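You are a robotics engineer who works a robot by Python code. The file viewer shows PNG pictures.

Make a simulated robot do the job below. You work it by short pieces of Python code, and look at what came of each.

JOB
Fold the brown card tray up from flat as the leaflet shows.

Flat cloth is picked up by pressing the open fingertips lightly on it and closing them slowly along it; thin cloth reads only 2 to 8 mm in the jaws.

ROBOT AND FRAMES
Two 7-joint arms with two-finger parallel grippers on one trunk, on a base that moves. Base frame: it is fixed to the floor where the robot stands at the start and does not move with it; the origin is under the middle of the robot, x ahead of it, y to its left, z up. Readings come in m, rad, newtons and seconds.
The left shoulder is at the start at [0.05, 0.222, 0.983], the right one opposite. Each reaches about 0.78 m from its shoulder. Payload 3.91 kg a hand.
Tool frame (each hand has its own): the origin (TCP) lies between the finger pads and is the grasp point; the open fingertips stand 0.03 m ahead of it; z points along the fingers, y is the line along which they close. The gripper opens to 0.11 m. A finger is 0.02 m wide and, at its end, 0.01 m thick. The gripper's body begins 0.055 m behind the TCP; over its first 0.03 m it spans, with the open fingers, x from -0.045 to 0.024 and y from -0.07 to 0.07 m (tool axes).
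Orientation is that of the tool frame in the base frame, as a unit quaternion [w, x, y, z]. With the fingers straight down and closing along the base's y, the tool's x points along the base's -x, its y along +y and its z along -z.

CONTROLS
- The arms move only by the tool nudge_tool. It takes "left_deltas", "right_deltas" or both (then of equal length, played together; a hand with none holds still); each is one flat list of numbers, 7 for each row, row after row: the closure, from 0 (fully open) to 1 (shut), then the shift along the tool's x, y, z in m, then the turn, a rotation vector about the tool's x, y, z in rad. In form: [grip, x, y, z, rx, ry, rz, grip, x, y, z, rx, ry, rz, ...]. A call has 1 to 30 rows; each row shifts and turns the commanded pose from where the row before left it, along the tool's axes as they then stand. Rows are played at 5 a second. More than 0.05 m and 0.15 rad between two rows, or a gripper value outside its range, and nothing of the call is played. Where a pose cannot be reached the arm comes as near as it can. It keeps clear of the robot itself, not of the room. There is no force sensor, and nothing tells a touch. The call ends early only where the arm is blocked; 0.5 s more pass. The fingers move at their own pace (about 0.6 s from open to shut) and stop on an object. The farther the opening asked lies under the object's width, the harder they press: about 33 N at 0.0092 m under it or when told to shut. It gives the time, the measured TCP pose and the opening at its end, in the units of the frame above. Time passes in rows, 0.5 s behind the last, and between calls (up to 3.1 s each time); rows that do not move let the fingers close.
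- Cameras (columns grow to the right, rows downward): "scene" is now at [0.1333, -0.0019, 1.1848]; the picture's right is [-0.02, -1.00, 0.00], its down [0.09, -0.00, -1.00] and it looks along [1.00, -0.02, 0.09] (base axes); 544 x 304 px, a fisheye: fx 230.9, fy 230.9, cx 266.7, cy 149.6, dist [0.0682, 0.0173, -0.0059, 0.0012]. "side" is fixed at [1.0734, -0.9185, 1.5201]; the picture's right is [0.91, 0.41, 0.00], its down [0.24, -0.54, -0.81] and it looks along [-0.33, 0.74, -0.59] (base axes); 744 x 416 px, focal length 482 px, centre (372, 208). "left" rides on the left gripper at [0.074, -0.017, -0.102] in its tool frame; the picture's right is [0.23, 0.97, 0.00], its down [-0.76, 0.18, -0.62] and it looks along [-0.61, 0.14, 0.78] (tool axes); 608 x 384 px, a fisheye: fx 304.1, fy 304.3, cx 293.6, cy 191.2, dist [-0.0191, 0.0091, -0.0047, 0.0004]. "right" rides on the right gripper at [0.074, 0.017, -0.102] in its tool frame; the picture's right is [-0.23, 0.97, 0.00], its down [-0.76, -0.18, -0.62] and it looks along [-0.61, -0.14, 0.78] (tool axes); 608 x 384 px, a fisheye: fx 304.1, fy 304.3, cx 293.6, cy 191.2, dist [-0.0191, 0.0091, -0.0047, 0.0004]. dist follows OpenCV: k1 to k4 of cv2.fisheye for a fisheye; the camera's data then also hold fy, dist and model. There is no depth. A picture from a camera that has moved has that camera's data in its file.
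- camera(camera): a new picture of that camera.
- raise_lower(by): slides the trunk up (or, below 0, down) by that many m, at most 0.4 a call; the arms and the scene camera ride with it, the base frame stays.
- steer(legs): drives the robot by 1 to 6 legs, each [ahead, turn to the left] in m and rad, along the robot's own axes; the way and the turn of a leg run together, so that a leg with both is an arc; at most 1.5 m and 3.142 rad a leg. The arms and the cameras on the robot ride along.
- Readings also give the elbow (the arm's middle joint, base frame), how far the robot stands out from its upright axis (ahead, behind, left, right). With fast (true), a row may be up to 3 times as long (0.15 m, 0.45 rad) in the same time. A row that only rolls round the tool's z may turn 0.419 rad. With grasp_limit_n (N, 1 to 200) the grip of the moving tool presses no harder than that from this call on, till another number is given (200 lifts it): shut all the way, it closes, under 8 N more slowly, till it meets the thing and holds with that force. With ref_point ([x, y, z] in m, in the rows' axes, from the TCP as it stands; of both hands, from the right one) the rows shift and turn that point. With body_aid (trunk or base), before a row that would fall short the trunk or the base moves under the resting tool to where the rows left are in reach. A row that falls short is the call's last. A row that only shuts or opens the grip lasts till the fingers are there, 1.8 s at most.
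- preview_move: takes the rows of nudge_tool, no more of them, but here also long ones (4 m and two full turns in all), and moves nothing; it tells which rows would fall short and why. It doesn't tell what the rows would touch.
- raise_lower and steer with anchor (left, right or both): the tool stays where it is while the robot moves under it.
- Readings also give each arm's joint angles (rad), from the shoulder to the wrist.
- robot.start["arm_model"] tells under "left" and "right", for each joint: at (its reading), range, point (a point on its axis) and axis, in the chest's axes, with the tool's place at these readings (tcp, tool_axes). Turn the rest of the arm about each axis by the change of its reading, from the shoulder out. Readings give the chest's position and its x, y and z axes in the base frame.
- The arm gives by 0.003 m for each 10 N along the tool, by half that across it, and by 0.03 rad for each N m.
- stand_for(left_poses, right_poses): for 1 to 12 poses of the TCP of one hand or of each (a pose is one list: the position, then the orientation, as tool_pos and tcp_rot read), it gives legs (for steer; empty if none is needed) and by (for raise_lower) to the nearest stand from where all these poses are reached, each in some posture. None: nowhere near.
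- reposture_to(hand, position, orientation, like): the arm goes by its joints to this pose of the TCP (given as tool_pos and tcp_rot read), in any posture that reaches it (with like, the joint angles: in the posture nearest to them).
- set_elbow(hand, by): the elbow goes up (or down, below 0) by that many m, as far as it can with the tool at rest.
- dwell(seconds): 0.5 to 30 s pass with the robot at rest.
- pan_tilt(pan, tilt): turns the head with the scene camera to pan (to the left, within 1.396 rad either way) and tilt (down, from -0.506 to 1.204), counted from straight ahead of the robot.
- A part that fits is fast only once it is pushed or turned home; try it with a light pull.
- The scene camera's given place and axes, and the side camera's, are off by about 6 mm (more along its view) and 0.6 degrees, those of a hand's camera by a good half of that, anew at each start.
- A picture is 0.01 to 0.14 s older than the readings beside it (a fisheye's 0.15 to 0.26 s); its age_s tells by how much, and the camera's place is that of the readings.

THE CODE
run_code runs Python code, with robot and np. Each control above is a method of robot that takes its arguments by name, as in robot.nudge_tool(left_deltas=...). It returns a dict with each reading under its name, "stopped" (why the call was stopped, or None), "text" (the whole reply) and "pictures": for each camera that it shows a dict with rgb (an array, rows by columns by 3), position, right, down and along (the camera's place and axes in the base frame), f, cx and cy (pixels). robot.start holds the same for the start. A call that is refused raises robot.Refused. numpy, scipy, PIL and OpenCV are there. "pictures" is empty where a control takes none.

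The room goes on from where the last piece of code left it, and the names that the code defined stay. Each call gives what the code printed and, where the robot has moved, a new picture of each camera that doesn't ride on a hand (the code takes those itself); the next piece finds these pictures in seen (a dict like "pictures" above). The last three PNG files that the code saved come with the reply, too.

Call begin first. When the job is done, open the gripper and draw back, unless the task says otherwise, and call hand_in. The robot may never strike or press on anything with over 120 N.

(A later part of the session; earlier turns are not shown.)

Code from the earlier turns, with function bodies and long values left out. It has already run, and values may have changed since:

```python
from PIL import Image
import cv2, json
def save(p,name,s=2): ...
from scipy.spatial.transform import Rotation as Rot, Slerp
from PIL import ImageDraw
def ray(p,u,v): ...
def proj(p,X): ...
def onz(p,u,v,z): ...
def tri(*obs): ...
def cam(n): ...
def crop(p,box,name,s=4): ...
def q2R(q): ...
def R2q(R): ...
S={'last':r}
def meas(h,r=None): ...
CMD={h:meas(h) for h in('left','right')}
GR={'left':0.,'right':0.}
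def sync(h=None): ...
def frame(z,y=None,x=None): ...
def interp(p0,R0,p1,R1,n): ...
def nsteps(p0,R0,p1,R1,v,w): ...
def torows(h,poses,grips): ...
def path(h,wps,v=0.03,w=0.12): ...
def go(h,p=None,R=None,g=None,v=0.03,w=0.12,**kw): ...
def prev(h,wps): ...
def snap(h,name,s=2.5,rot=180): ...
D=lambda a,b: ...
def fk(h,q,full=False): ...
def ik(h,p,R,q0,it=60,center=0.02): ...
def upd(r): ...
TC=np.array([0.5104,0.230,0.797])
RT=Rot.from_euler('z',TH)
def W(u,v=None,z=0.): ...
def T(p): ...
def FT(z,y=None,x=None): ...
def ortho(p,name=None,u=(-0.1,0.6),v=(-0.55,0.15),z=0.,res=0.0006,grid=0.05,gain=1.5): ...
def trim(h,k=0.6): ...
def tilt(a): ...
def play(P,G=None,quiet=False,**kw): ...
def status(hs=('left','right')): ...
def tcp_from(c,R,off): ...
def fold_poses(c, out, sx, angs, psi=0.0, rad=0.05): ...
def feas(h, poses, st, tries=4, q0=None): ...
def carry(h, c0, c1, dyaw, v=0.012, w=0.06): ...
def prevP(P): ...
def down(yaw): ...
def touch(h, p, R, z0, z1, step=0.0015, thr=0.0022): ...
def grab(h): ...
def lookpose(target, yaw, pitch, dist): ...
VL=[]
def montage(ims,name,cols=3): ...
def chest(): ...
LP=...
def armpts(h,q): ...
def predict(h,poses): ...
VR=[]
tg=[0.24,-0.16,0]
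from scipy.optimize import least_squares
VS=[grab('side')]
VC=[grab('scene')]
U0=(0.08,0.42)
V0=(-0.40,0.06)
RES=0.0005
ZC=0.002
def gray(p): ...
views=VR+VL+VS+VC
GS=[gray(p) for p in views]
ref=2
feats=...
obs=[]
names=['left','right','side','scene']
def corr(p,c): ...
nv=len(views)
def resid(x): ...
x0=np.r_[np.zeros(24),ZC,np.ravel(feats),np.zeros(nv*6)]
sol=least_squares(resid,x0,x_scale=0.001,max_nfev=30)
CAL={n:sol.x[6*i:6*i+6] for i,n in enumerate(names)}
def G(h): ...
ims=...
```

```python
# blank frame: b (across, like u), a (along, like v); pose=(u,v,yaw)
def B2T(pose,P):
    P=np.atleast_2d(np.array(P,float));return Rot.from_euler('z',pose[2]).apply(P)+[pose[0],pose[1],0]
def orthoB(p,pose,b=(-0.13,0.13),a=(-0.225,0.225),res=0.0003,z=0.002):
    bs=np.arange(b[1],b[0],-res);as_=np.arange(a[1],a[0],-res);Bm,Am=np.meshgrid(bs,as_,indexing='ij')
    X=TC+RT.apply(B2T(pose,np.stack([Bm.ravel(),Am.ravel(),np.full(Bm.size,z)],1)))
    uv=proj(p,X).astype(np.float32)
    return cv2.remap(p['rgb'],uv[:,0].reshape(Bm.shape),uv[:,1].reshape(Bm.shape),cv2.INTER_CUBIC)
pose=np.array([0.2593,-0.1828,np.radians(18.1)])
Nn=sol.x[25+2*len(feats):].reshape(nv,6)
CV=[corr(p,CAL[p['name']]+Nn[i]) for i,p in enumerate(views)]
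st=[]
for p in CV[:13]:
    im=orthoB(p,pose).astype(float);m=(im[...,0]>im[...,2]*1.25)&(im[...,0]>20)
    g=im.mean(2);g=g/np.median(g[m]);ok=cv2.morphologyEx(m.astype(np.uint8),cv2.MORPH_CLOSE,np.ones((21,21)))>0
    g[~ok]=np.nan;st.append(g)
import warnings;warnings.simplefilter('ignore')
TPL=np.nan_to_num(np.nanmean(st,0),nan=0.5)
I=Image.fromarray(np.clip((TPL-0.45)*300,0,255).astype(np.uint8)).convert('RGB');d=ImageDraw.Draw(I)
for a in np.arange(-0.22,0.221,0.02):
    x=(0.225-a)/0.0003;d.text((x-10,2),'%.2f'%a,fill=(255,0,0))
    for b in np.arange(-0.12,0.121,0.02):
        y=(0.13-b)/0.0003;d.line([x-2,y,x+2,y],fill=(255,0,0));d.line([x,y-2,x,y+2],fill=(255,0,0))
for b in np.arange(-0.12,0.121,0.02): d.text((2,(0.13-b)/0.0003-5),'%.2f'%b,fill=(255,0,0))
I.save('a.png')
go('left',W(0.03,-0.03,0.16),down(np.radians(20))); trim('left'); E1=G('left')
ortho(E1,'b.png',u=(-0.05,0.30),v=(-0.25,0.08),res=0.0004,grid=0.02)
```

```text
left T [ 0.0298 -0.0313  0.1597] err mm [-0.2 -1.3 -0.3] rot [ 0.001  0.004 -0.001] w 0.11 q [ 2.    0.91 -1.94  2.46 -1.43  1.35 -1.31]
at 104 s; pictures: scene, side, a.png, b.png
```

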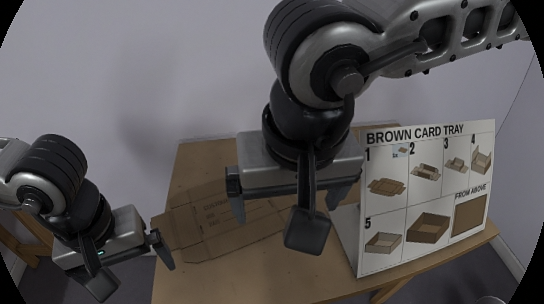

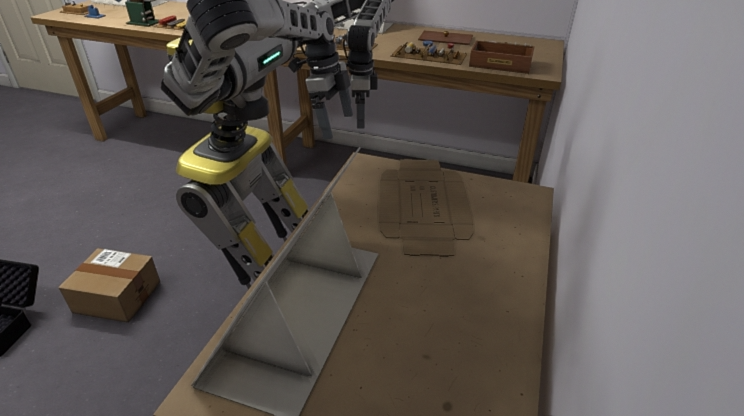

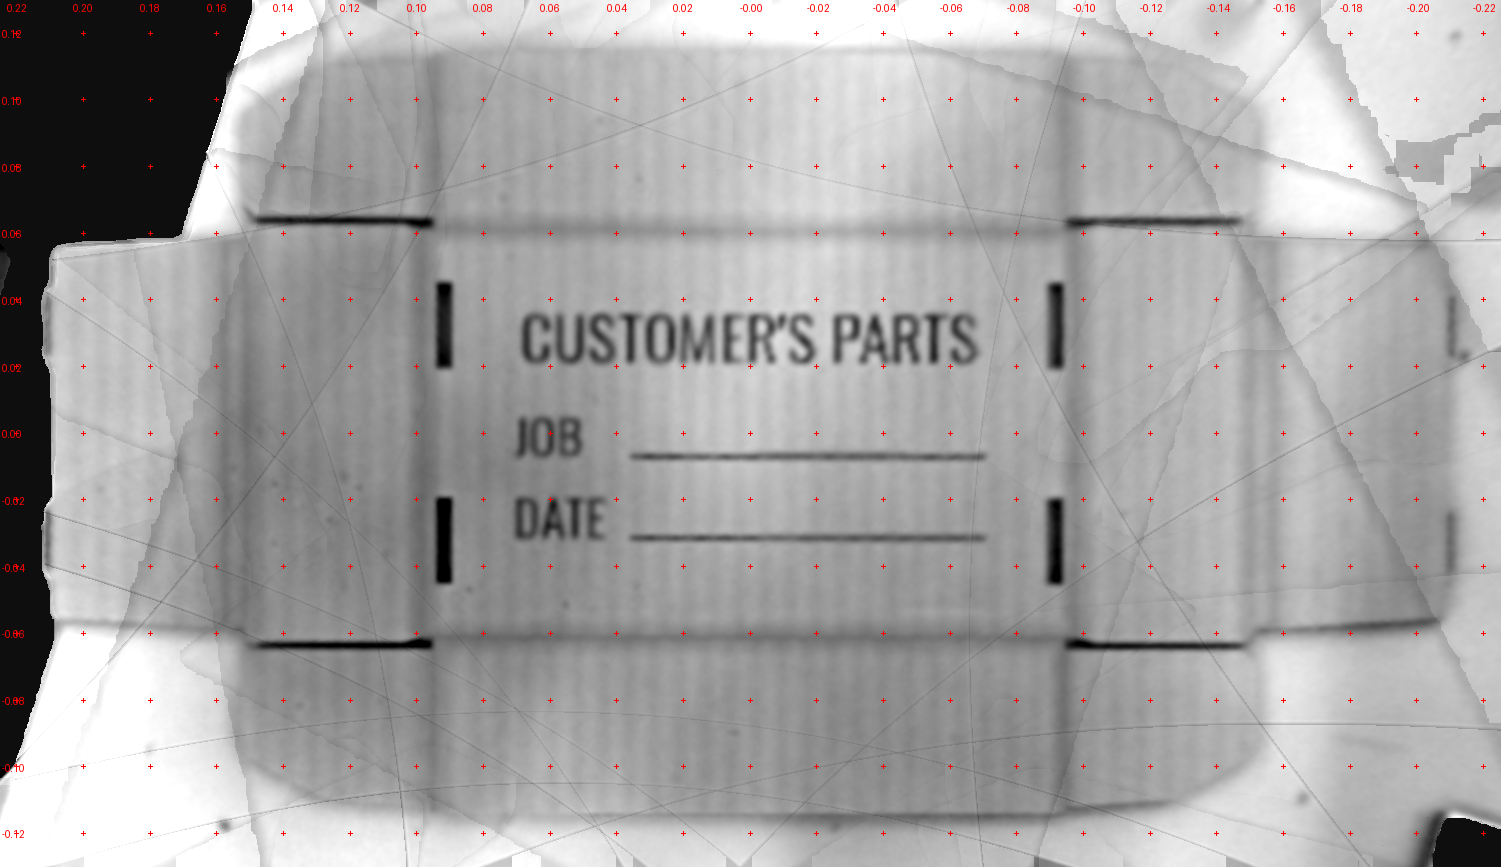

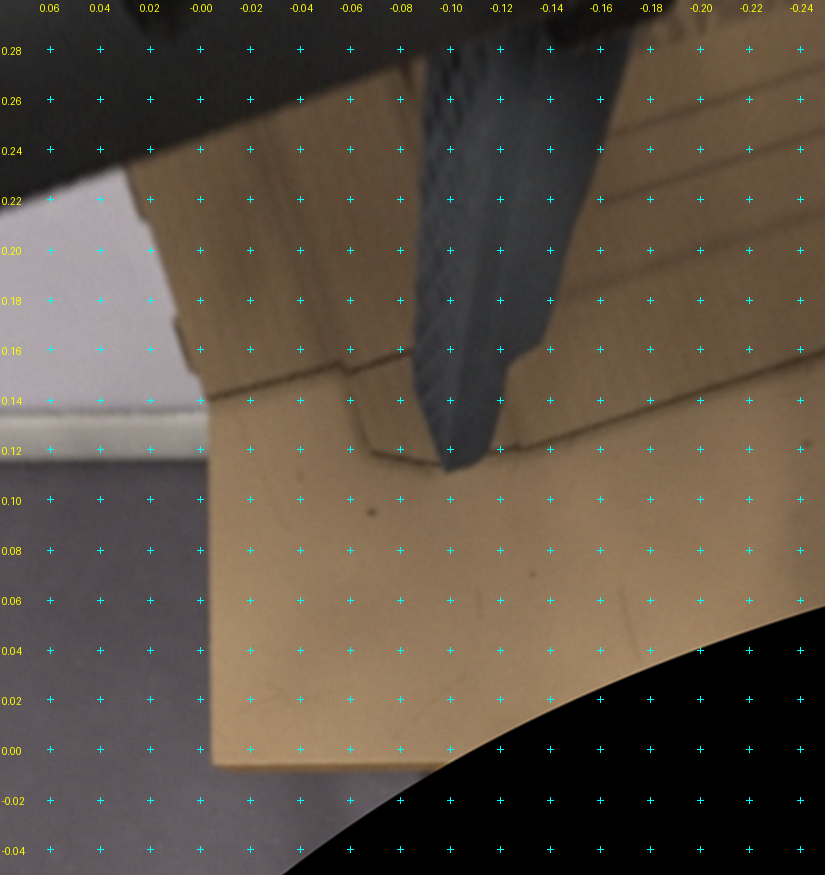

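```python
EU,EV=-0.006,-0.0035
def tp(p,R): return (W(p),RT*R)   # table pose -> world pose
def handpts(w=0.004):
    P=[]
    for s in(1,-1):
        for x in(-0.01,0.01):
            for z,t in [(0.03,0.01),(0.005,0.011),(0.0,0.016),(-0.03,0.018),(-0.055,0.02)]:
                P+=[[x,s*w/2,z],[x,s*(w/2+t),z]]
    for x in(-0.045,0.024):
        for y in(-0.07,0,0.07):
            for z in(-0.055,-0.085,-0.11): P.append([x,y,z])
    for y in(-0.04,0.04):
        for z in(-0.085,-0.125): P.append([0.10,y,z])
    return np.array(P)
def tableclear(poses,w=0.004):
    H=handpts(w);m=9
    for p,R in poses:
        X=T(p+R.apply(H));d=np.max(np.stack([EU-X[:,0],X[:,1]-EV,X[:,2]],1),1);m=min(m,d.min())
    return round(m,4)
def hand_in_blank(pose,pw,Rw):
    Q=Rot.from_euler('z',pose[2]);return Q.inv().apply(T(pw)-[pose[0],pose[1],0]),Q.inv()*RT.inv()*Rw
def hand_from_blank(pose,pb,Rb):
    Q=Rot.from_euler('z',pose[2]);return tp(Q.apply(pb)+[pose[0],pose[1],0],Q*Rb)
def horiz(psi,sx=1): return RT*Rot.from_euler('z',psi)*frame([0,-1,0],y=[0,0,sx])
Rg=horiz(np.radians(-5)); Pg=W(0.231,0.005,0.001)-Rg.apply([0,0,0.03])
pb,Rb=hand_in_blank(pose,Pg,Rg); print(pb)
def steerpath(pose0,keys,pb,Rb,v=0.008,w=0.04):
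    # keys: list of (tip u, tip v, blank yaw)
    tipb=pb+Rb.apply([0,0,0.03]);cur=np.r_[B2T(pose0,tipb)[0][:2],pose0[2]];L=[];PS=[]
    for k in keys:
        k=np.array(k,float);n=max(1,int(np.ceil(max(np.linalg.norm(k[:2]-cur[:2])/v,abs(k[2]-cur[2])/w))))
        for i in range(1,n+1):
            c=cur+(k-cur)*i/n;o=c[:2]-Rot.from_euler('z',c[2]).apply(tipb)[:2];ps=np.r_[o,c[2]];PS.append(ps);L.append(hand_from_blank(ps,pb,Rb))
        cur=k
    return L,PS
rad=np.radians
L,PS=steerpath(pose,[(0.215,0.025,rad(20)),(0.03,0.025,rad(60)),(-0.005,0.03,rad(72))],pb,Rb)
print(PS[-1],tableclear([(Pg,Rg)]),tableclear(L))
pre=Pg-Rg.apply([0,0,0.05])
A=path('left',[(W(0.15,0.12,0.17),down(rad(90))),(W(0.22,0.12,0.12),Rg),(pre+[0,0.02,0],Rg),(pre,Rg),(Pg,Rg)],0.04,0.14)
print(tableclear(A,0.03),predict('left',A),predict('left',A+L))
print(prevP({'left':A[2::3]+[A[-1]]+L[5::6]+[L[-1]]}))
```

```text
[0.0432 0.2149 0.001 ]
[ 0.1634 -0.0578  1.2566] 0.0076 0.0127
0.0076 {'leaf': np.float64(0.412), 'table': np.float64(0.201), 'err': np.float64(0.0377), 'margin': np.float64(0.0), 'q': array([ 0.92,  0.46, -1.54,  0.23, -0.08,  1.86, -0.65])} {'leaf': np.float64(0.412), 'table': np.float64(0.201), 'err': np.float64(0.0377), 'margin': np.float64(0.0), 'q': array([-0.23,  1.35, -1.22,  1.93,  0.9 ,  1.1 , -1.93])}
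left hand would fall short: row 9, 10, 11 (row 9: joint 6 at its end (1 is at the shoulder); short by 0.033 m and 0.0 rad; another posture of the arm reaches the last pose; with body_aid the robot looks for a place from which the rows are in reach)
at 104 s; pictures: scene, side
```

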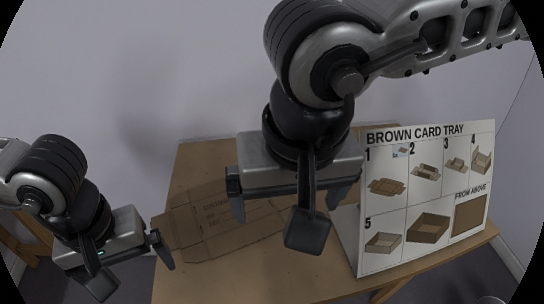

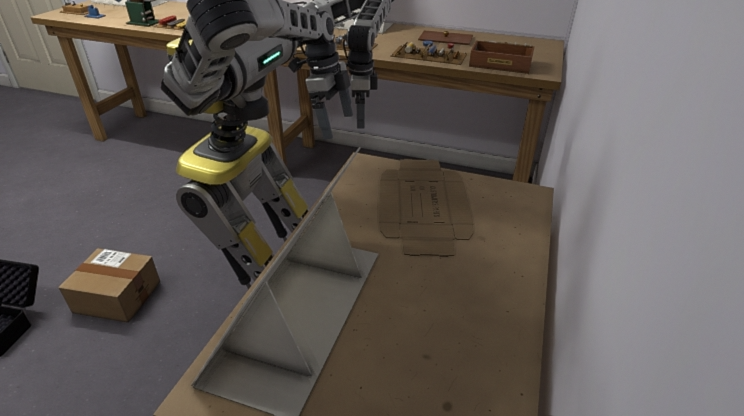

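```python
Rg=horiz(rad(8)); Pg=W(0.233,0.005,0.001)-Rg.apply([0,0,0.03])
pb,Rb=hand_in_blank(pose,Pg,Rg)
L,PS=steerpath(pose,[(0.215,0.025,rad(20)),(0.03,0.028,rad(58)),(-0.005,0.03,rad(72))],pb,Rb)
print(PS[-1],tableclear([(Pg,Rg)]),tableclear(L))
pre=Pg-Rg.apply([0,0,0.04])
A=path('left',[(W(0.15,0.10,0.17),down(rad(90))),(W(0.20,0.09,0.12),Rg),(pre,Rg),(Pg,Rg)],0.04,0.14)
print(tableclear(A,0.03),predict('left',A),predict('left',A+L))
print(prevP({'left':A[2::3]+[A[-1]]+L[5::6]+[L[-1]]}))
```

```text
[ 0.1622 -0.0594  1.2566] 0.0071 0.012
0.0071 {'leaf': np.float64(0.41), 'table': np.float64(0.223), 'err': np.float64(0.0003), 'margin': np.float64(0.09), 'q': array([ 0.84,  0.75, -1.5 ,  0.79,  0.03,  1.42, -0.68])} {'leaf': np.float64(0.41), 'table': np.float64(0.209), 'err': np.float64(0.0003), 'margin': np.float64(0.09), 'q': array([-0.36,  1.27, -1.17,  2.  ,  1.1 ,  1.17, -2.17])}
every row is in reach
at 104 s; pictures: scene, side
```

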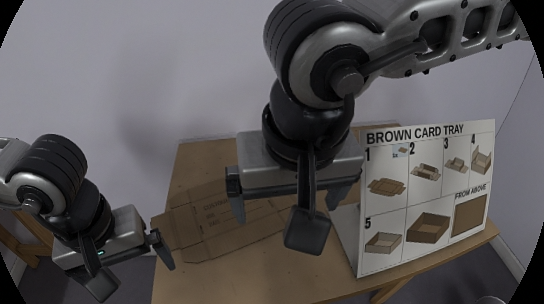

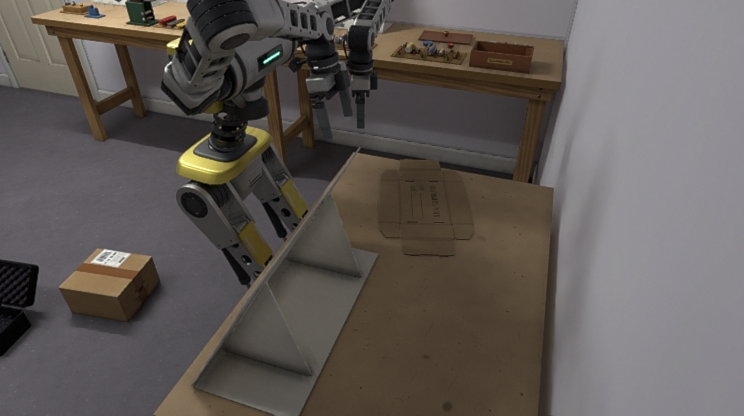

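```python
def settle(h,n=1):
    p,R=CMD[h]
    for i in range(n):
        trim(h); go(h,p,R,quiet=True)
play({'left':path('left',[(W(0.15,0.10,0.17),down(rad(90))),(W(0.20,0.09,0.12),Rg),(pre,Rg)],0.03,0.12)},{'left':0.72})
settle('left'); go('left',Pg+[0,0,0.001],Rg,v=0.01)
robot.pan_tilt(pan=0.35,tilt=0.8)
go('right',W(0.0,-0.30,0.30),tilt(0.3))
p=snap('left','a.png',2,rot=0); crop(G('scene'),(130,40,400,260),'b.png',4)
```

```text
left T [0.2246 0.0752 0.0005] err mm [ 1.4  0.9 -0.5] rot [-0.001 -0.004  0.003] w 0.0311 q [ 0.98  0.74 -1.89  0.65  0.34  1.59 -0.78]
left T [0.2273 0.0347 0.0019] err mm [-1.6 -0.  -0.1] rot [-0.003  0.005  0.001] w 0.0311 q [ 1.02  0.74 -1.92  0.81  0.36  1.44 -0.81]
right T [ 0.0023 -0.2994  0.3011] err mm [2.3 0.6 1.1] rot [-0.001  0.001  0.002] w 0.1098 q [ 2.57  0.63 -1.74  2.44 -1.01  1.33 -1.45]
at 116 s; pictures: scene, side, a.png, b.png
```

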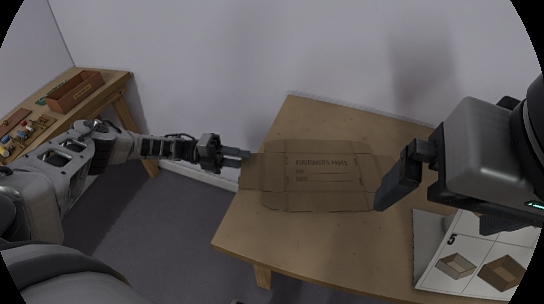

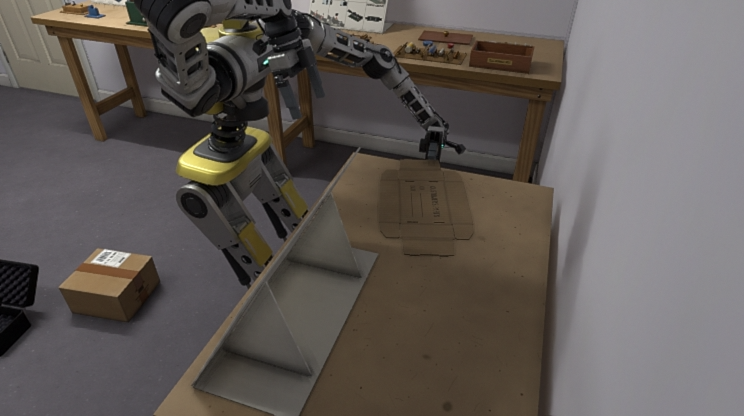

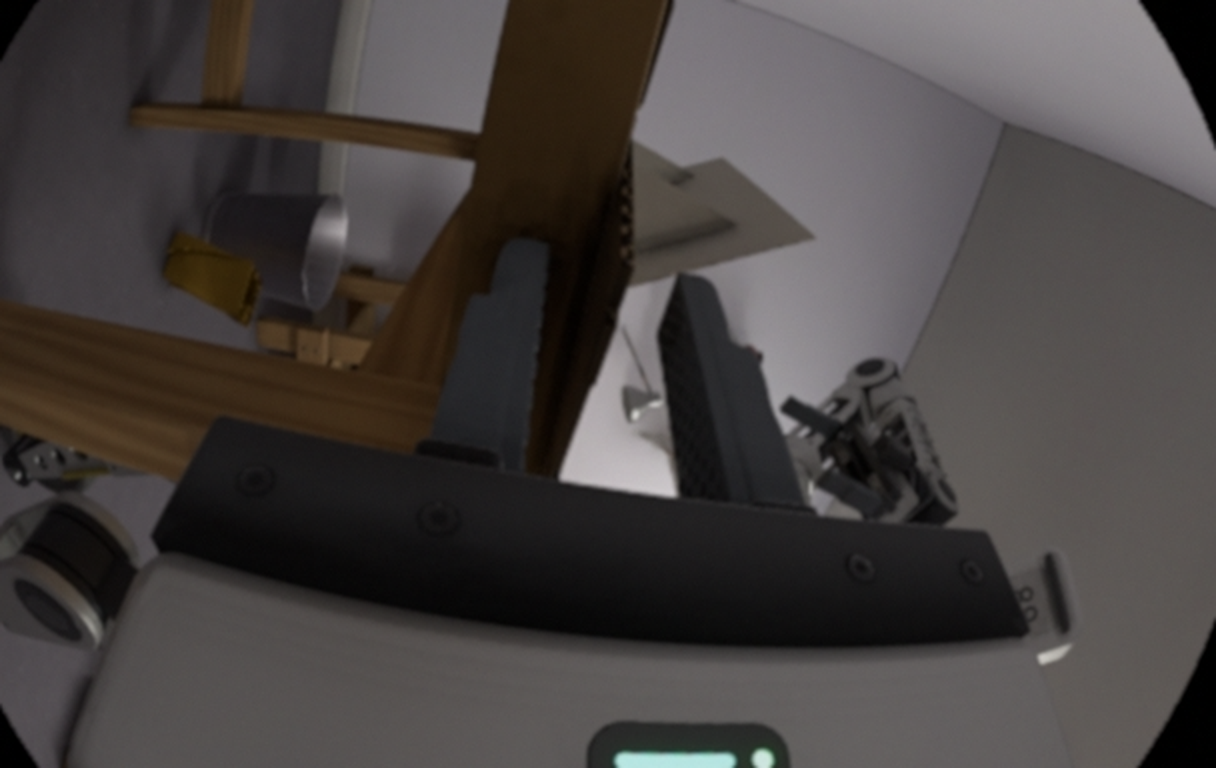

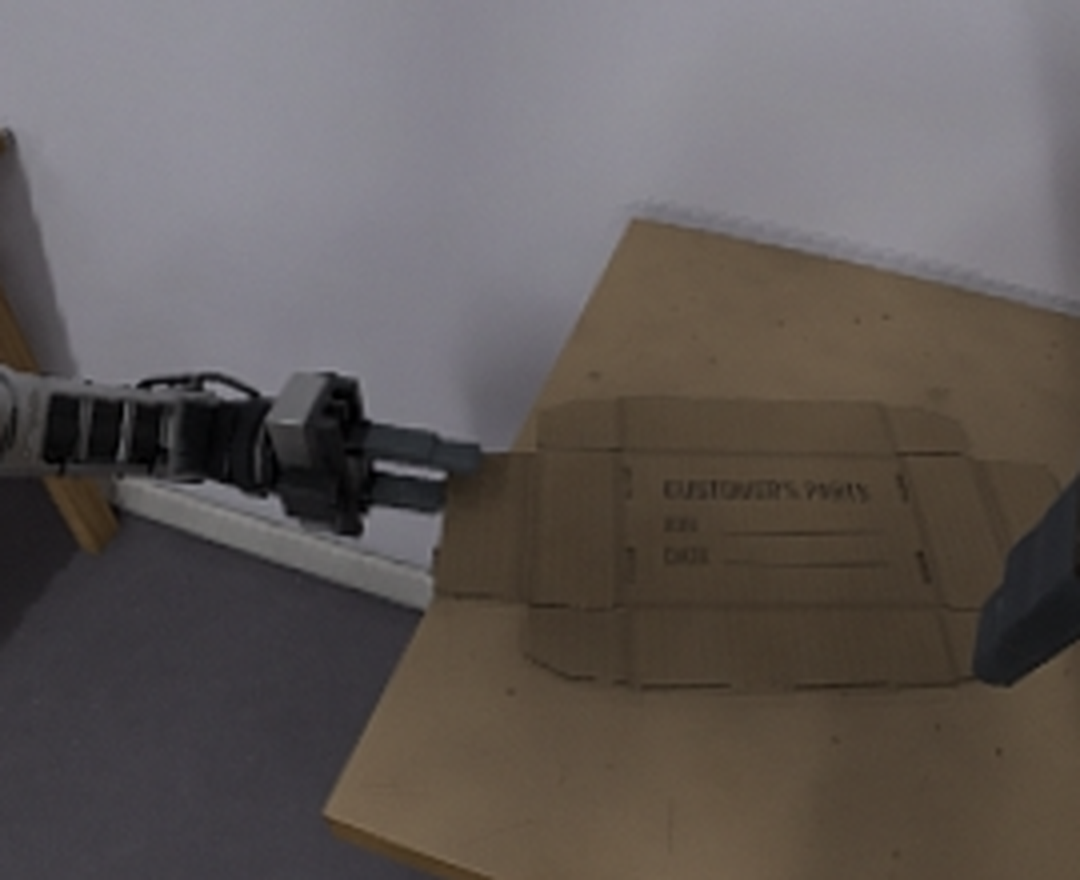

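```python
def grip(h,g,n=1,**kw): return play({h:[CMD[h]]*n},{h:g},**kw)
grip('left',1.0,grasp_limit_n=15)
L2=[(p+[0,0,0.0015],R) for p,R in L]
play({'left':L2})
crop(G('scene'),(130,40,400,300),'b.png',3.5)
```

```text
left T [0.2274 0.0351 0.0018] err mm [-1.4  0.4 -0.2] rot [-0.002  0.005  0.004] w 0.0023 q [ 1.02  0.75 -1.92  0.81  0.36  1.44 -0.81]
left T [-0.0333  0.0454  0.0023] err mm [-1.9  1.3 -0.2] rot [ 0.002  0.008 -0.001] w 0.0028 q [ 0.31  1.29 -1.94  2.01  1.24  1.35 -2.25]
at 126 s; pictures: scene, side, b.png
```

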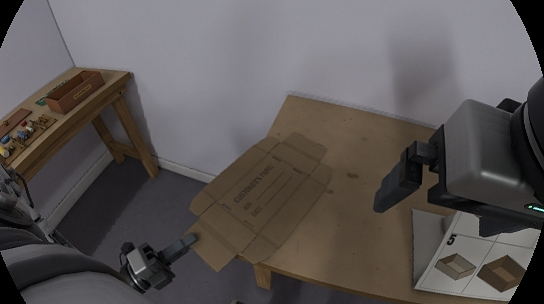

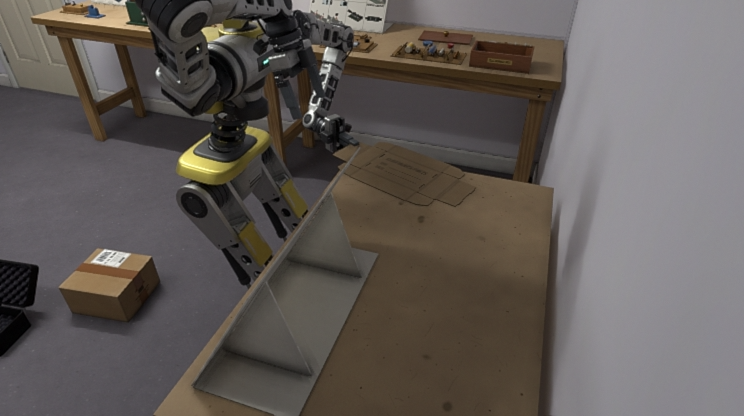

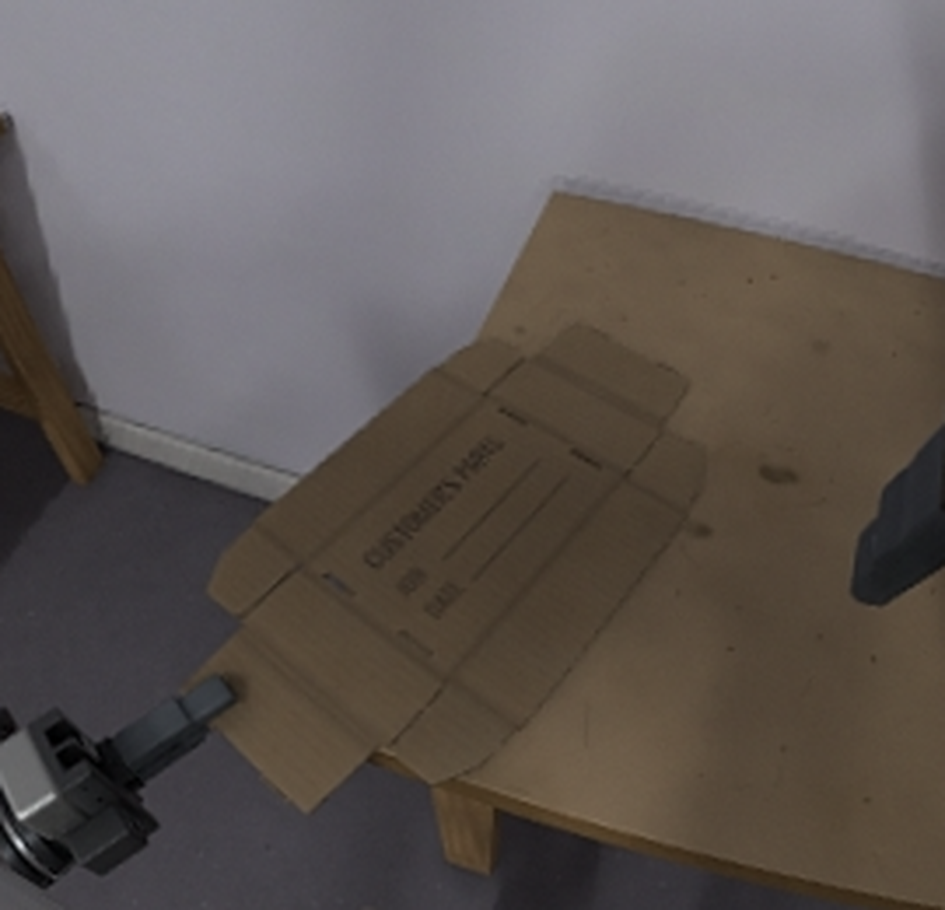

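```python
from scipy.optimize import minimize
def hp(g,s1,s2):
    g=np.log(g.astype(np.float32)+0.05*np.median(g)); return cv2.GaussianBlur(g,(0,0),s1)-cv2.GaussianBlur(g,(0,0),s2)
def tplcut(b,a,res):
    bs=np.arange(b[1],b[0],-res);as_=np.arange(a[1],a[0],-res);Bm,Am=np.meshgrid(bs,as_,indexing='ij')
    return cv2.remap(cv2.GaussianBlur(TPL.astype(np.float32),(0,0),1.2),((0.225-Am)/0.0003).astype(np.float32),((0.13-Bm)/0.0003).astype(np.float32),cv2.INTER_LINEAR)
def track(p,pose0,b=(-0.05,0.05),a=(-0.097,0.097),sr=0.025,yr=8,z=0.0025,res=0.001):
    t=hp(tplcut(b,a,res),0.8,4);best=(-1,None)
    def feat(ps,bb,aa):
        im=orthoB(p,ps,bb,aa,res,z).astype(np.float32);g=hp(im.mean(2),0.8,4)
        m=(im[...,0]>im[...,2]*1.2)&(im[...,0]>15);m=cv2.morphologyEx(m.astype(np.uint8),cv2.MORPH_CLOSE,np.ones((7,7)));m=cv2.erode(m,np.ones((11,11)))
        return np.clip(g,-0.3,0.15)*m
    for dy in np.radians(np.arange(-yr,yr+.1,1.0)):
        ps=np.array(pose0)+[0,0,dy];g=feat(ps,(b[0]-sr,b[1]+sr),(a[0]-sr,a[1]+sr))
        m=cv2.matchTemplate(g,t,cv2.TM_CCOEFF_NORMED);_,mx,_,(x,y)=cv2.minMaxLoc(m)
        if mx>best[0]: best=(mx,np.r_[B2T(ps,[sr-y*res,sr-x*res,0])[0][:2],ps[2]])
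    def f(x):
        g=feat(best[1]+x*[1e-3,1e-3,0.01],b,a);return -float(cv2.matchTemplate(g,t,cv2.TM_CCOEFF_NORMED)[0,0])
    o=minimize(f,np.zeros(3),method='Nelder-Mead',options=dict(initial_simplex=np.r_[np.zeros((1,3)),np.eye(3)*0.7],xatol=0.05,fatol=1e-4))
    ps=best[1]+o.x*[1e-3,1e-3,0.01];print('track',p['name'],np.round(ps[:2],4),round(np.degrees(ps[2]),2),'score',round(-o.fun,2));return ps
grip('left',0.72,2)
p_,R_=CMD['left']; go('left',p_+np.array([0,0,0.0])+RT.apply([0,0.06,0]),R_,v=0.015)
pr_,Rr_=lookpose([0.16,-0.05,0],rad(0),0.25,0.27); print(T(pr_)); go('right',pr_,Rr_); trim('right')
pR=G('right'); pose=track(pR,PS[-1]); track(G('scene'),PS[-1]); track(G('side'),PS[-1])
```

```text
left T [-0.0333  0.0453  0.0024] err mm [-1.8  1.2 -0.1] rot [ 0.001  0.009 -0.   ] w 0.0305 q [ 0.31  1.29 -1.94  2.01  1.24  1.35 -2.25]
left T [-0.0329  0.1045  0.0032] err mm [-1.4  0.4  0.7] rot [ 0.     0.007 -0.002] w 0.0305 q [ 0.31  1.4  -1.93  1.91  1.17  1.4  -2.05]
[ 0.0979 -0.05    0.1376]
right T [ 0.0959 -0.0482  0.1355] err mm [-1.9  1.8 -2.1] rot [-0.001  0.005  0.002] w 0.1098 q [ 2.03 -0.33 -1.98  1.56 -1.34  1.11 -1.35]
track right [ 0.1612 -0.0599] 71.76 score 0.9
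track scene [ 0.1618 -0.0571] 71.97 score 0.61
track side [ 0.1611 -0.0587] 71.58 score 0.71
at 131 s; pictures: scene, side
```

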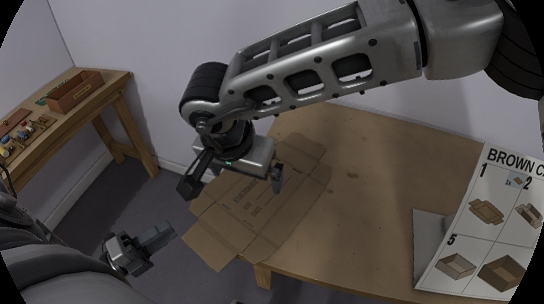

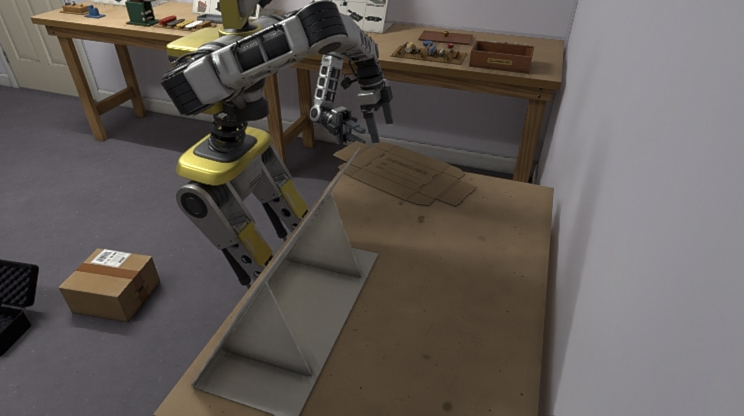

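```python
ZM=0.00125; BW=0.0612; WH=0.0533; AE=0.0950; AL=0.0985; EH=0.0515; SP=0.007; FL=0.052
def model(ang):
    # ang in degrees: w+,w-, e(sb,sa), E+,E-, S+,S-, F+,F-
    g=lambda k:rad(ang.get(k,0));P={}
    P['base']=np.array([[BW,AL,0],[-BW,AL,0],[-BW,-AL,0],[BW,-AL,0]])
    for sb,nb in((1,'+'),(-1,'-')):
        t=g('w'+nb);r_=np.array([sb*np.cos(t),0,np.sin(t)]);n=np.array([-sb*np.sin(t),0,np.cos(t)]);o=np.array([sb*BW,0,0]);ea=np.array([0,1.,0])
        P['w'+nb]=np.array([o+ea*AE,o+ea*AE+r_*WH,o-ea*AE+r_*WH,o-ea*AE])
        for sa,na in((1,'+'),(-1,'-')):
            e=g('e'+nb+na);d=sa*ea*np.cos(e)+n*np.sin(e);oo=o+sa*ea*AE
            P['e'+nb+na]=np.array([oo+r_*y+d*x for x,y in[(0,0.0033),(0.059,0.0033),(0.059,0.037),(0.033,0.0495),(0,0.0518)]])
    for sa,na in((1,'+'),(-1,'-')):
        o=np.array([0,sa*AL,0.]);t=0;eb=np.array([1.,0,0])
        for k,l,w0,w1 in(('E',EH,0.0625,0.0625),('S',SP,0.060,0.060),('F',FL,0.060,0.0565)):
            t+=g(k+na);d=np.array([0,sa*np.cos(t),np.sin(t)]);o2=o+d*l
            P[k+na]=np.array([o+eb*w0,o2+eb*w1,o2-eb*w1,o-eb*w0]);o=o2
    return {k:v+[0,0,ZM] for k,v in P.items()}
def overlay(p,pose,ang,name=None,s=2.5,box=None,rot=0,gain=1.4,draw=True):
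    I=Image.fromarray(np.clip(p['rgb']*gain,0,255).astype(np.uint8));I=I.resize((int(I.width*s),int(I.height*s)),Image.LANCZOS);d=ImageDraw.Draw(I)
    if draw:
      for k,P in model(ang).items():
        Q=np.concatenate([np.linspace(P[i],P[(i+1)%len(P)],8) for i in range(len(P))]);uv=(proj(p,TC+RT.apply(B2T(pose,Q)))+0.5)*s
        d.line([tuple(x) for x in uv],fill={'b':(0,255,255),'w':(0,255,0),'e':(255,0,255)}.get(k[0],(255,255,0)),width=1)
    if box: I=I.crop([int(x*s) for x in box])
    if rot: I=I.rotate(rot,expand=True)
    if name: I.save(name)
    return I
def wallpose(pose,sb,a,ang,tip=0.022,sx=1,dz=0.0):
    p_,R_=fold_poses([sb*BW,a,ZM+dz],[sb,0,0],sx,[rad(ang)],rad=tip+0.03)[0]
    return hand_from_blank(pose,p_,R_)
go('right',W(0.02,-0.27,0.27),tilt(0.3)); trim('right')
Pg,Rg=wallpose(pose,1,0.035,0,dz=0.0005); pre=Pg-Rg.apply([0,0,0.045])
A=path('left',[(W(0.05,0.14,0.002),horiz(rad(10))),(pre,Rg),(Pg,Rg)],0.03,0.12)
pose1=np.array([0.155,-0.0625,rad(90)])
F=[wallpose(pose1,1,0.035,t) for t in range(0,141,10)]
print(T(Pg),tableclear(A,0.03),tableclear(F),predict('left',A+F))
print(prevP({'left':A[2::3]+[A[-1]]+F}))
```

```text
right T [ 0.0195 -0.2694  0.2699] err mm [-0.5  0.6 -0.1] rot [-0.001 -0.003  0.008] w 0.1098 q [ 2.44  0.5  -1.77  2.4  -1.16  1.27 -1.36]
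[0.1633 0.0586 0.0018] 0.0304 0.0062 {'leaf': np.float64(0.229), 'table': np.float64(0.157), 'err': np.float64(0.043), 'margin': np.float64(0.0), 'q': array([ 1.62,  0.1 , -2.24,  1.69, -1.59,  1.77,  1.58])}
every row is in reach
at 133 s; pictures: scene, side
```

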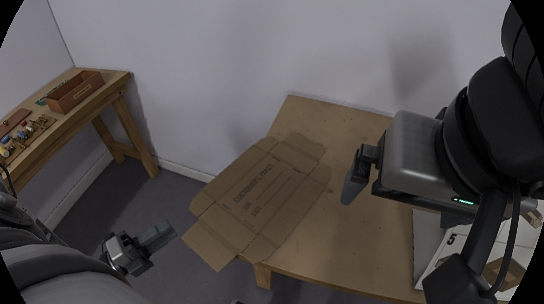

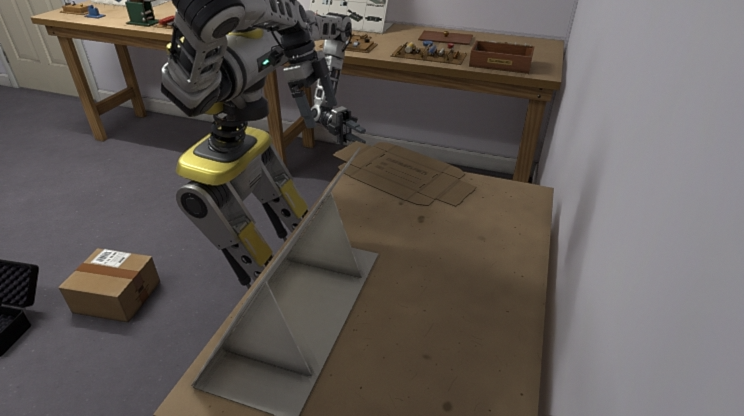

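```python
PARKR=(W(-0.09,-0.50,0.12),tilt(0.2))
A=path('right',[(W(-0.03,-0.36,0.2),tilt(0.3)),PARKR]); print(predict('right',A),prevP({'right':A}))
play({'right':A}); trim('right')
aP=0.045
Pg,Rg=wallpose(pose,1,aP,0,dz=0.0005); pre=Pg-Rg.apply([0,0,0.036])
A=path('left',[(W(0.05,0.13,0.002),horiz(rad(10))),(pre,Rg)],0.03,0.12)
if play({'left':A}):
    settle('left'); go('left',Pg,Rg,v=0.01); grip('left',1.0,grasp_limit_n=15)
    pose1=np.array([0.16,-0.0625,rad(90)])
    go('left',*wallpose(pose1,1,aP,0,dz=0.001),v=0.006,w=0.04)
    play({'left':[wallpose(pose1,1,aP,t,dz=0.001) for t in np.arange(3,46,3)]})
p=G('scene'); pose=track(p,pose1); overlay(p,pose,{'w+':45},'a.png',4,(130,80,400,304))
```

```text
{'leaf': np.float64(0.119), 'table': np.float64(0.35), 'err': np.float64(0.2485), 'margin': np.float64(0.0), 'q': array([ 1.12,  2.54, -1.52,  2.51, -1.8 ,  0.99, -2.64])} right hand would fall short: row 2, 3, 4, 5, 6, 7, 8, 9, 10, 11 (row 2: joint 4 at its end (1 is at the shoulder); short by 0.018 m and 0.0 rad; the last pose is in reach with the trunk moved by -0.25 m; with body_aid the robot looks for a place from which the rows are in reach)
TEXT ['right hand out of reach, approached as far as the arm can: row 2 (row 2: joint 4 at its end (1 is at the shoulder); short by 0.019 m and 0.0 rad)']
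STOPPED None big True
right T [ 0.0073 -0.2941  0.2516] err mm [ 97.3 205.9 131.6] rot [ 0.005 -0.101  0.006] w 0.1098 q [ 2.44  0.57 -1.8   2.52 -1.21  1.25 -1.31]
TEXT ['left hand out of reach, approached as far as the arm can: row 13 (row 13: joint 6 at its end (1 is at the shoulder); short by 0.011 m and 0.052 rad)']
STOPPED None big True
left T [0.153  0.0993 0.002 ] err mm [-12.2   3.4   0.2] rot [-0.002  0.007  0.038] w 0.0305 q [ 0.94  0.67 -1.81  0.44 -0.02  2.02 -0.8 ]
track scene [ 0.1518 -0.0736] 82.66 score 0.13
at 137 s; pictures: scene, side, a.png
```

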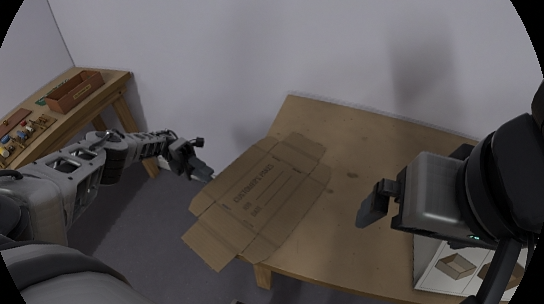

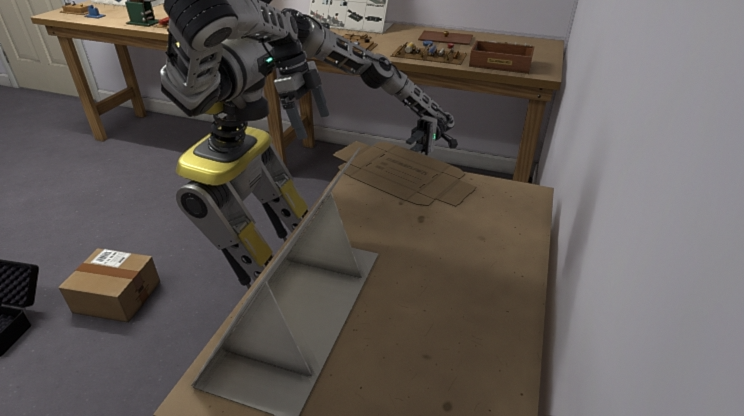

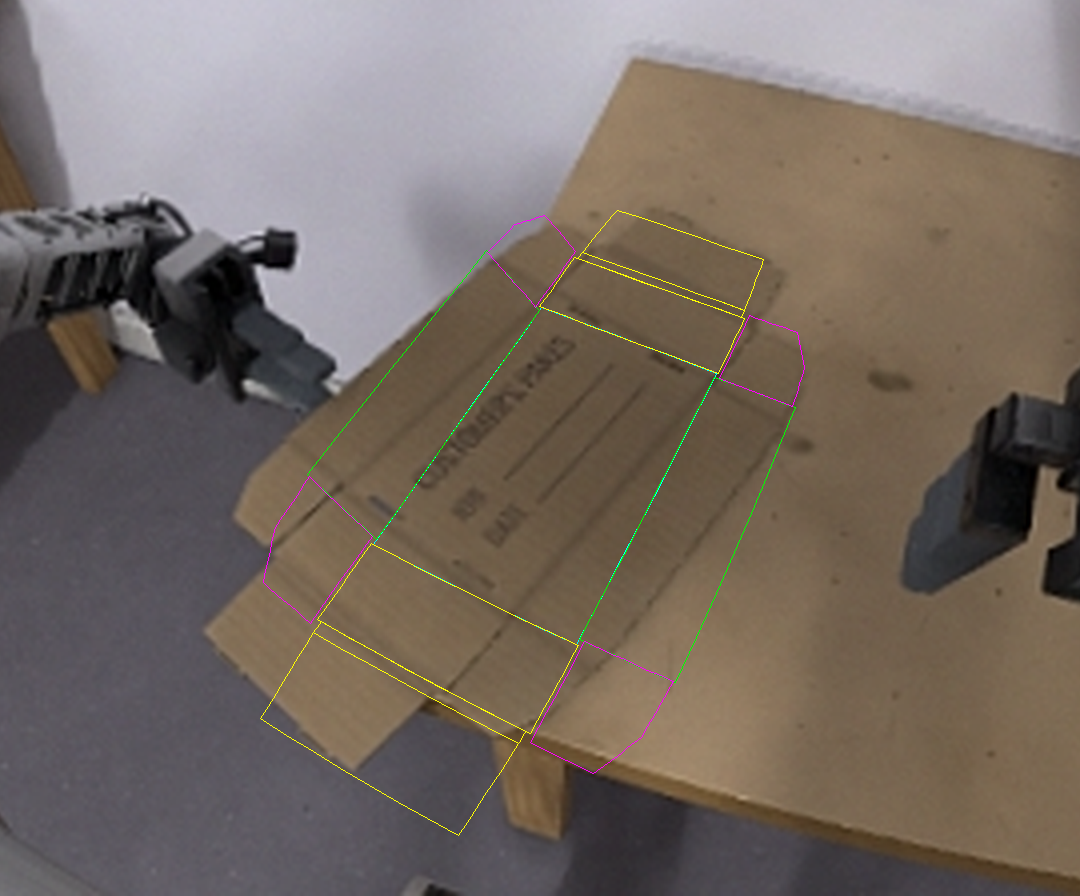

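```python
pose=np.array([0.1612,-0.0599,rad(71.76)])
def safe(h,wps,g=None,v=0.03,w=0.12,**kw):
    A=path(h,wps,v,w);t=prevP({h:A if len(A)<=30 else A[len(A)%2==0::2][-30:]})
    pr=predict(h,A)
    if not t.startswith('every') or (pr['leaf']<0.10): print('NOT MOVED',t[:260],pr);return False
    return play({h:A},{h:GR[h] if g is None else g},**kw)
PARKR=(W(0.12,-0.45,0.45),tilt(0.7))
safe('right',[(W(0.05,-0.33,0.36),tilt(0.5)),PARKR])
aP=0.05
Pg,Rg=wallpose(pose,1,aP,0,dz=0.0005)
if safe('left',[(Pg,Rg)],v=0.01,w=0.04):
    settle('left'); status(['left'])
p=G('scene'); overlay(p,pose,{},'a.png',4,(130,80,400,304))
```

```text
right T [ 0.1197 -0.4486  0.4517] err mm [-0.3  1.4  1.7] rot [0.001 0.01  0.001] w 0.1098 q [ 2.62  1.1  -1.7   2.09 -1.34  1.66 -2.15]
left T [0.1489 0.0619 0.0009] err mm [-0.2 -1.4 -0.9] rot [ 0.001 -0.     0.003] w 0.0305 q [ 0.96  0.72 -1.8   0.66 -0.05  1.86 -0.79]
left T [0.1504 0.0626 0.0026] err mm [ 1.3 -0.6  0.8] rot [ 0.001 -0.002  0.004] w 0.0305 q [ 0.96  0.72 -1.8   0.66 -0.05  1.86 -0.79]
at 141 s; pictures: scene, side, a.png
```

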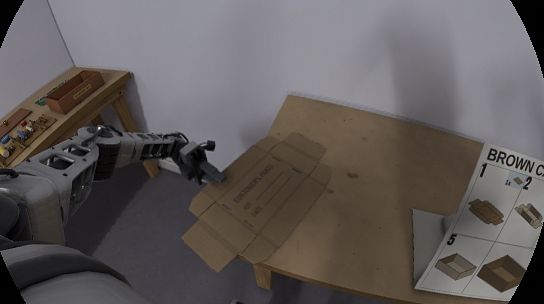

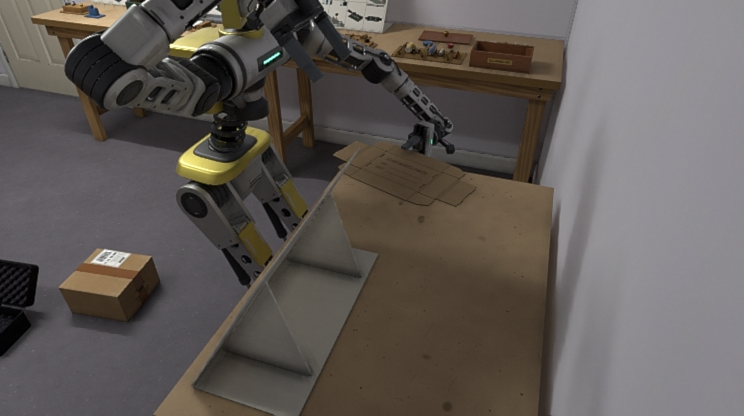

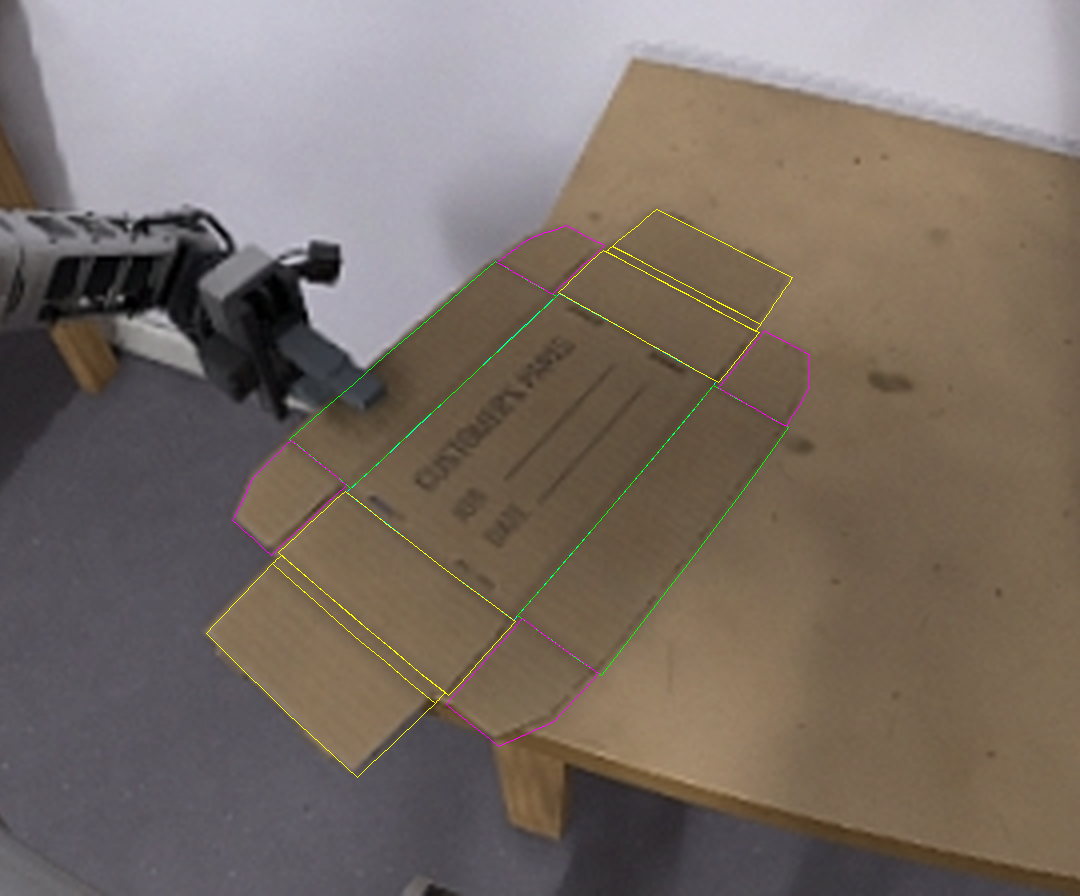

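```python
grip('left',1.0,grasp_limit_n=15)
pose1=np.array([0.165,-0.0625,rad(90)])
go('left',*wallpose(pose1,1,aP,0,dz=0.001),v=0.006,w=0.04)
F=[wallpose(pose1,1,aP,t,dz=0.001) for t in np.arange(3,46,3)]
print(prevP({'left':F})); play({'left':F})
p=G('scene'); pose=track(p,pose1); overlay(p,pose,{'w+':45},'a.png',4,(130,80,400,304))
F=[wallpose(pose1,1,aP,t,dz=0.001) for t in np.arange(48,91,3)]
t=prevP({'left':F}); print(t)
if t.startswith('every') and np.linalg.norm(pose-pose1)<0.03:
    play({'left':F})
    p=G('scene'); pose=track(p,pose1); overlay(p,pose,{'w+':90},'b.png',4,(130,80,400,304))
```

```text
left T [0.1505 0.0625 0.0025] err mm [ 1.4 -0.7  0.7] rot [ 0.001 -0.002  0.004] w 0.0022 q [ 0.96  0.72 -1.8   0.66 -0.05  1.86 -0.79]
left T [0.1155 0.0495 0.0047] err mm [ 0.5 -1.2  2.4] rot [0.004 0.    0.002] w 0.0021 q [ 0.9   1.04 -1.8   1.22  0.12  1.39 -0.89]
every row is in reach
left T [0.1148 0.034  0.0394] err mm [-0.2 -1.5  0.4] rot [-0.005 -0.005  0.004] w 0.0025 q [ 1.45  1.29 -1.99  1.87 -0.84  0.78  0.04]
track scene [ 0.1657 -0.0603] 89.84 score 0.74
every row is in reach
left T [ 0.1156 -0.0013  0.0543] err mm [0.6 0.  0. ] rot [-0.006 -0.008 -0.001] w 0.0025 q [ 1.78  0.86 -2.16  2.1  -1.68  1.13  1.23]
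track scene [ 0.1657 -0.0616] 90.05 score 0.68
at 151 s; pictures: scene, side, a.png, b.png
```

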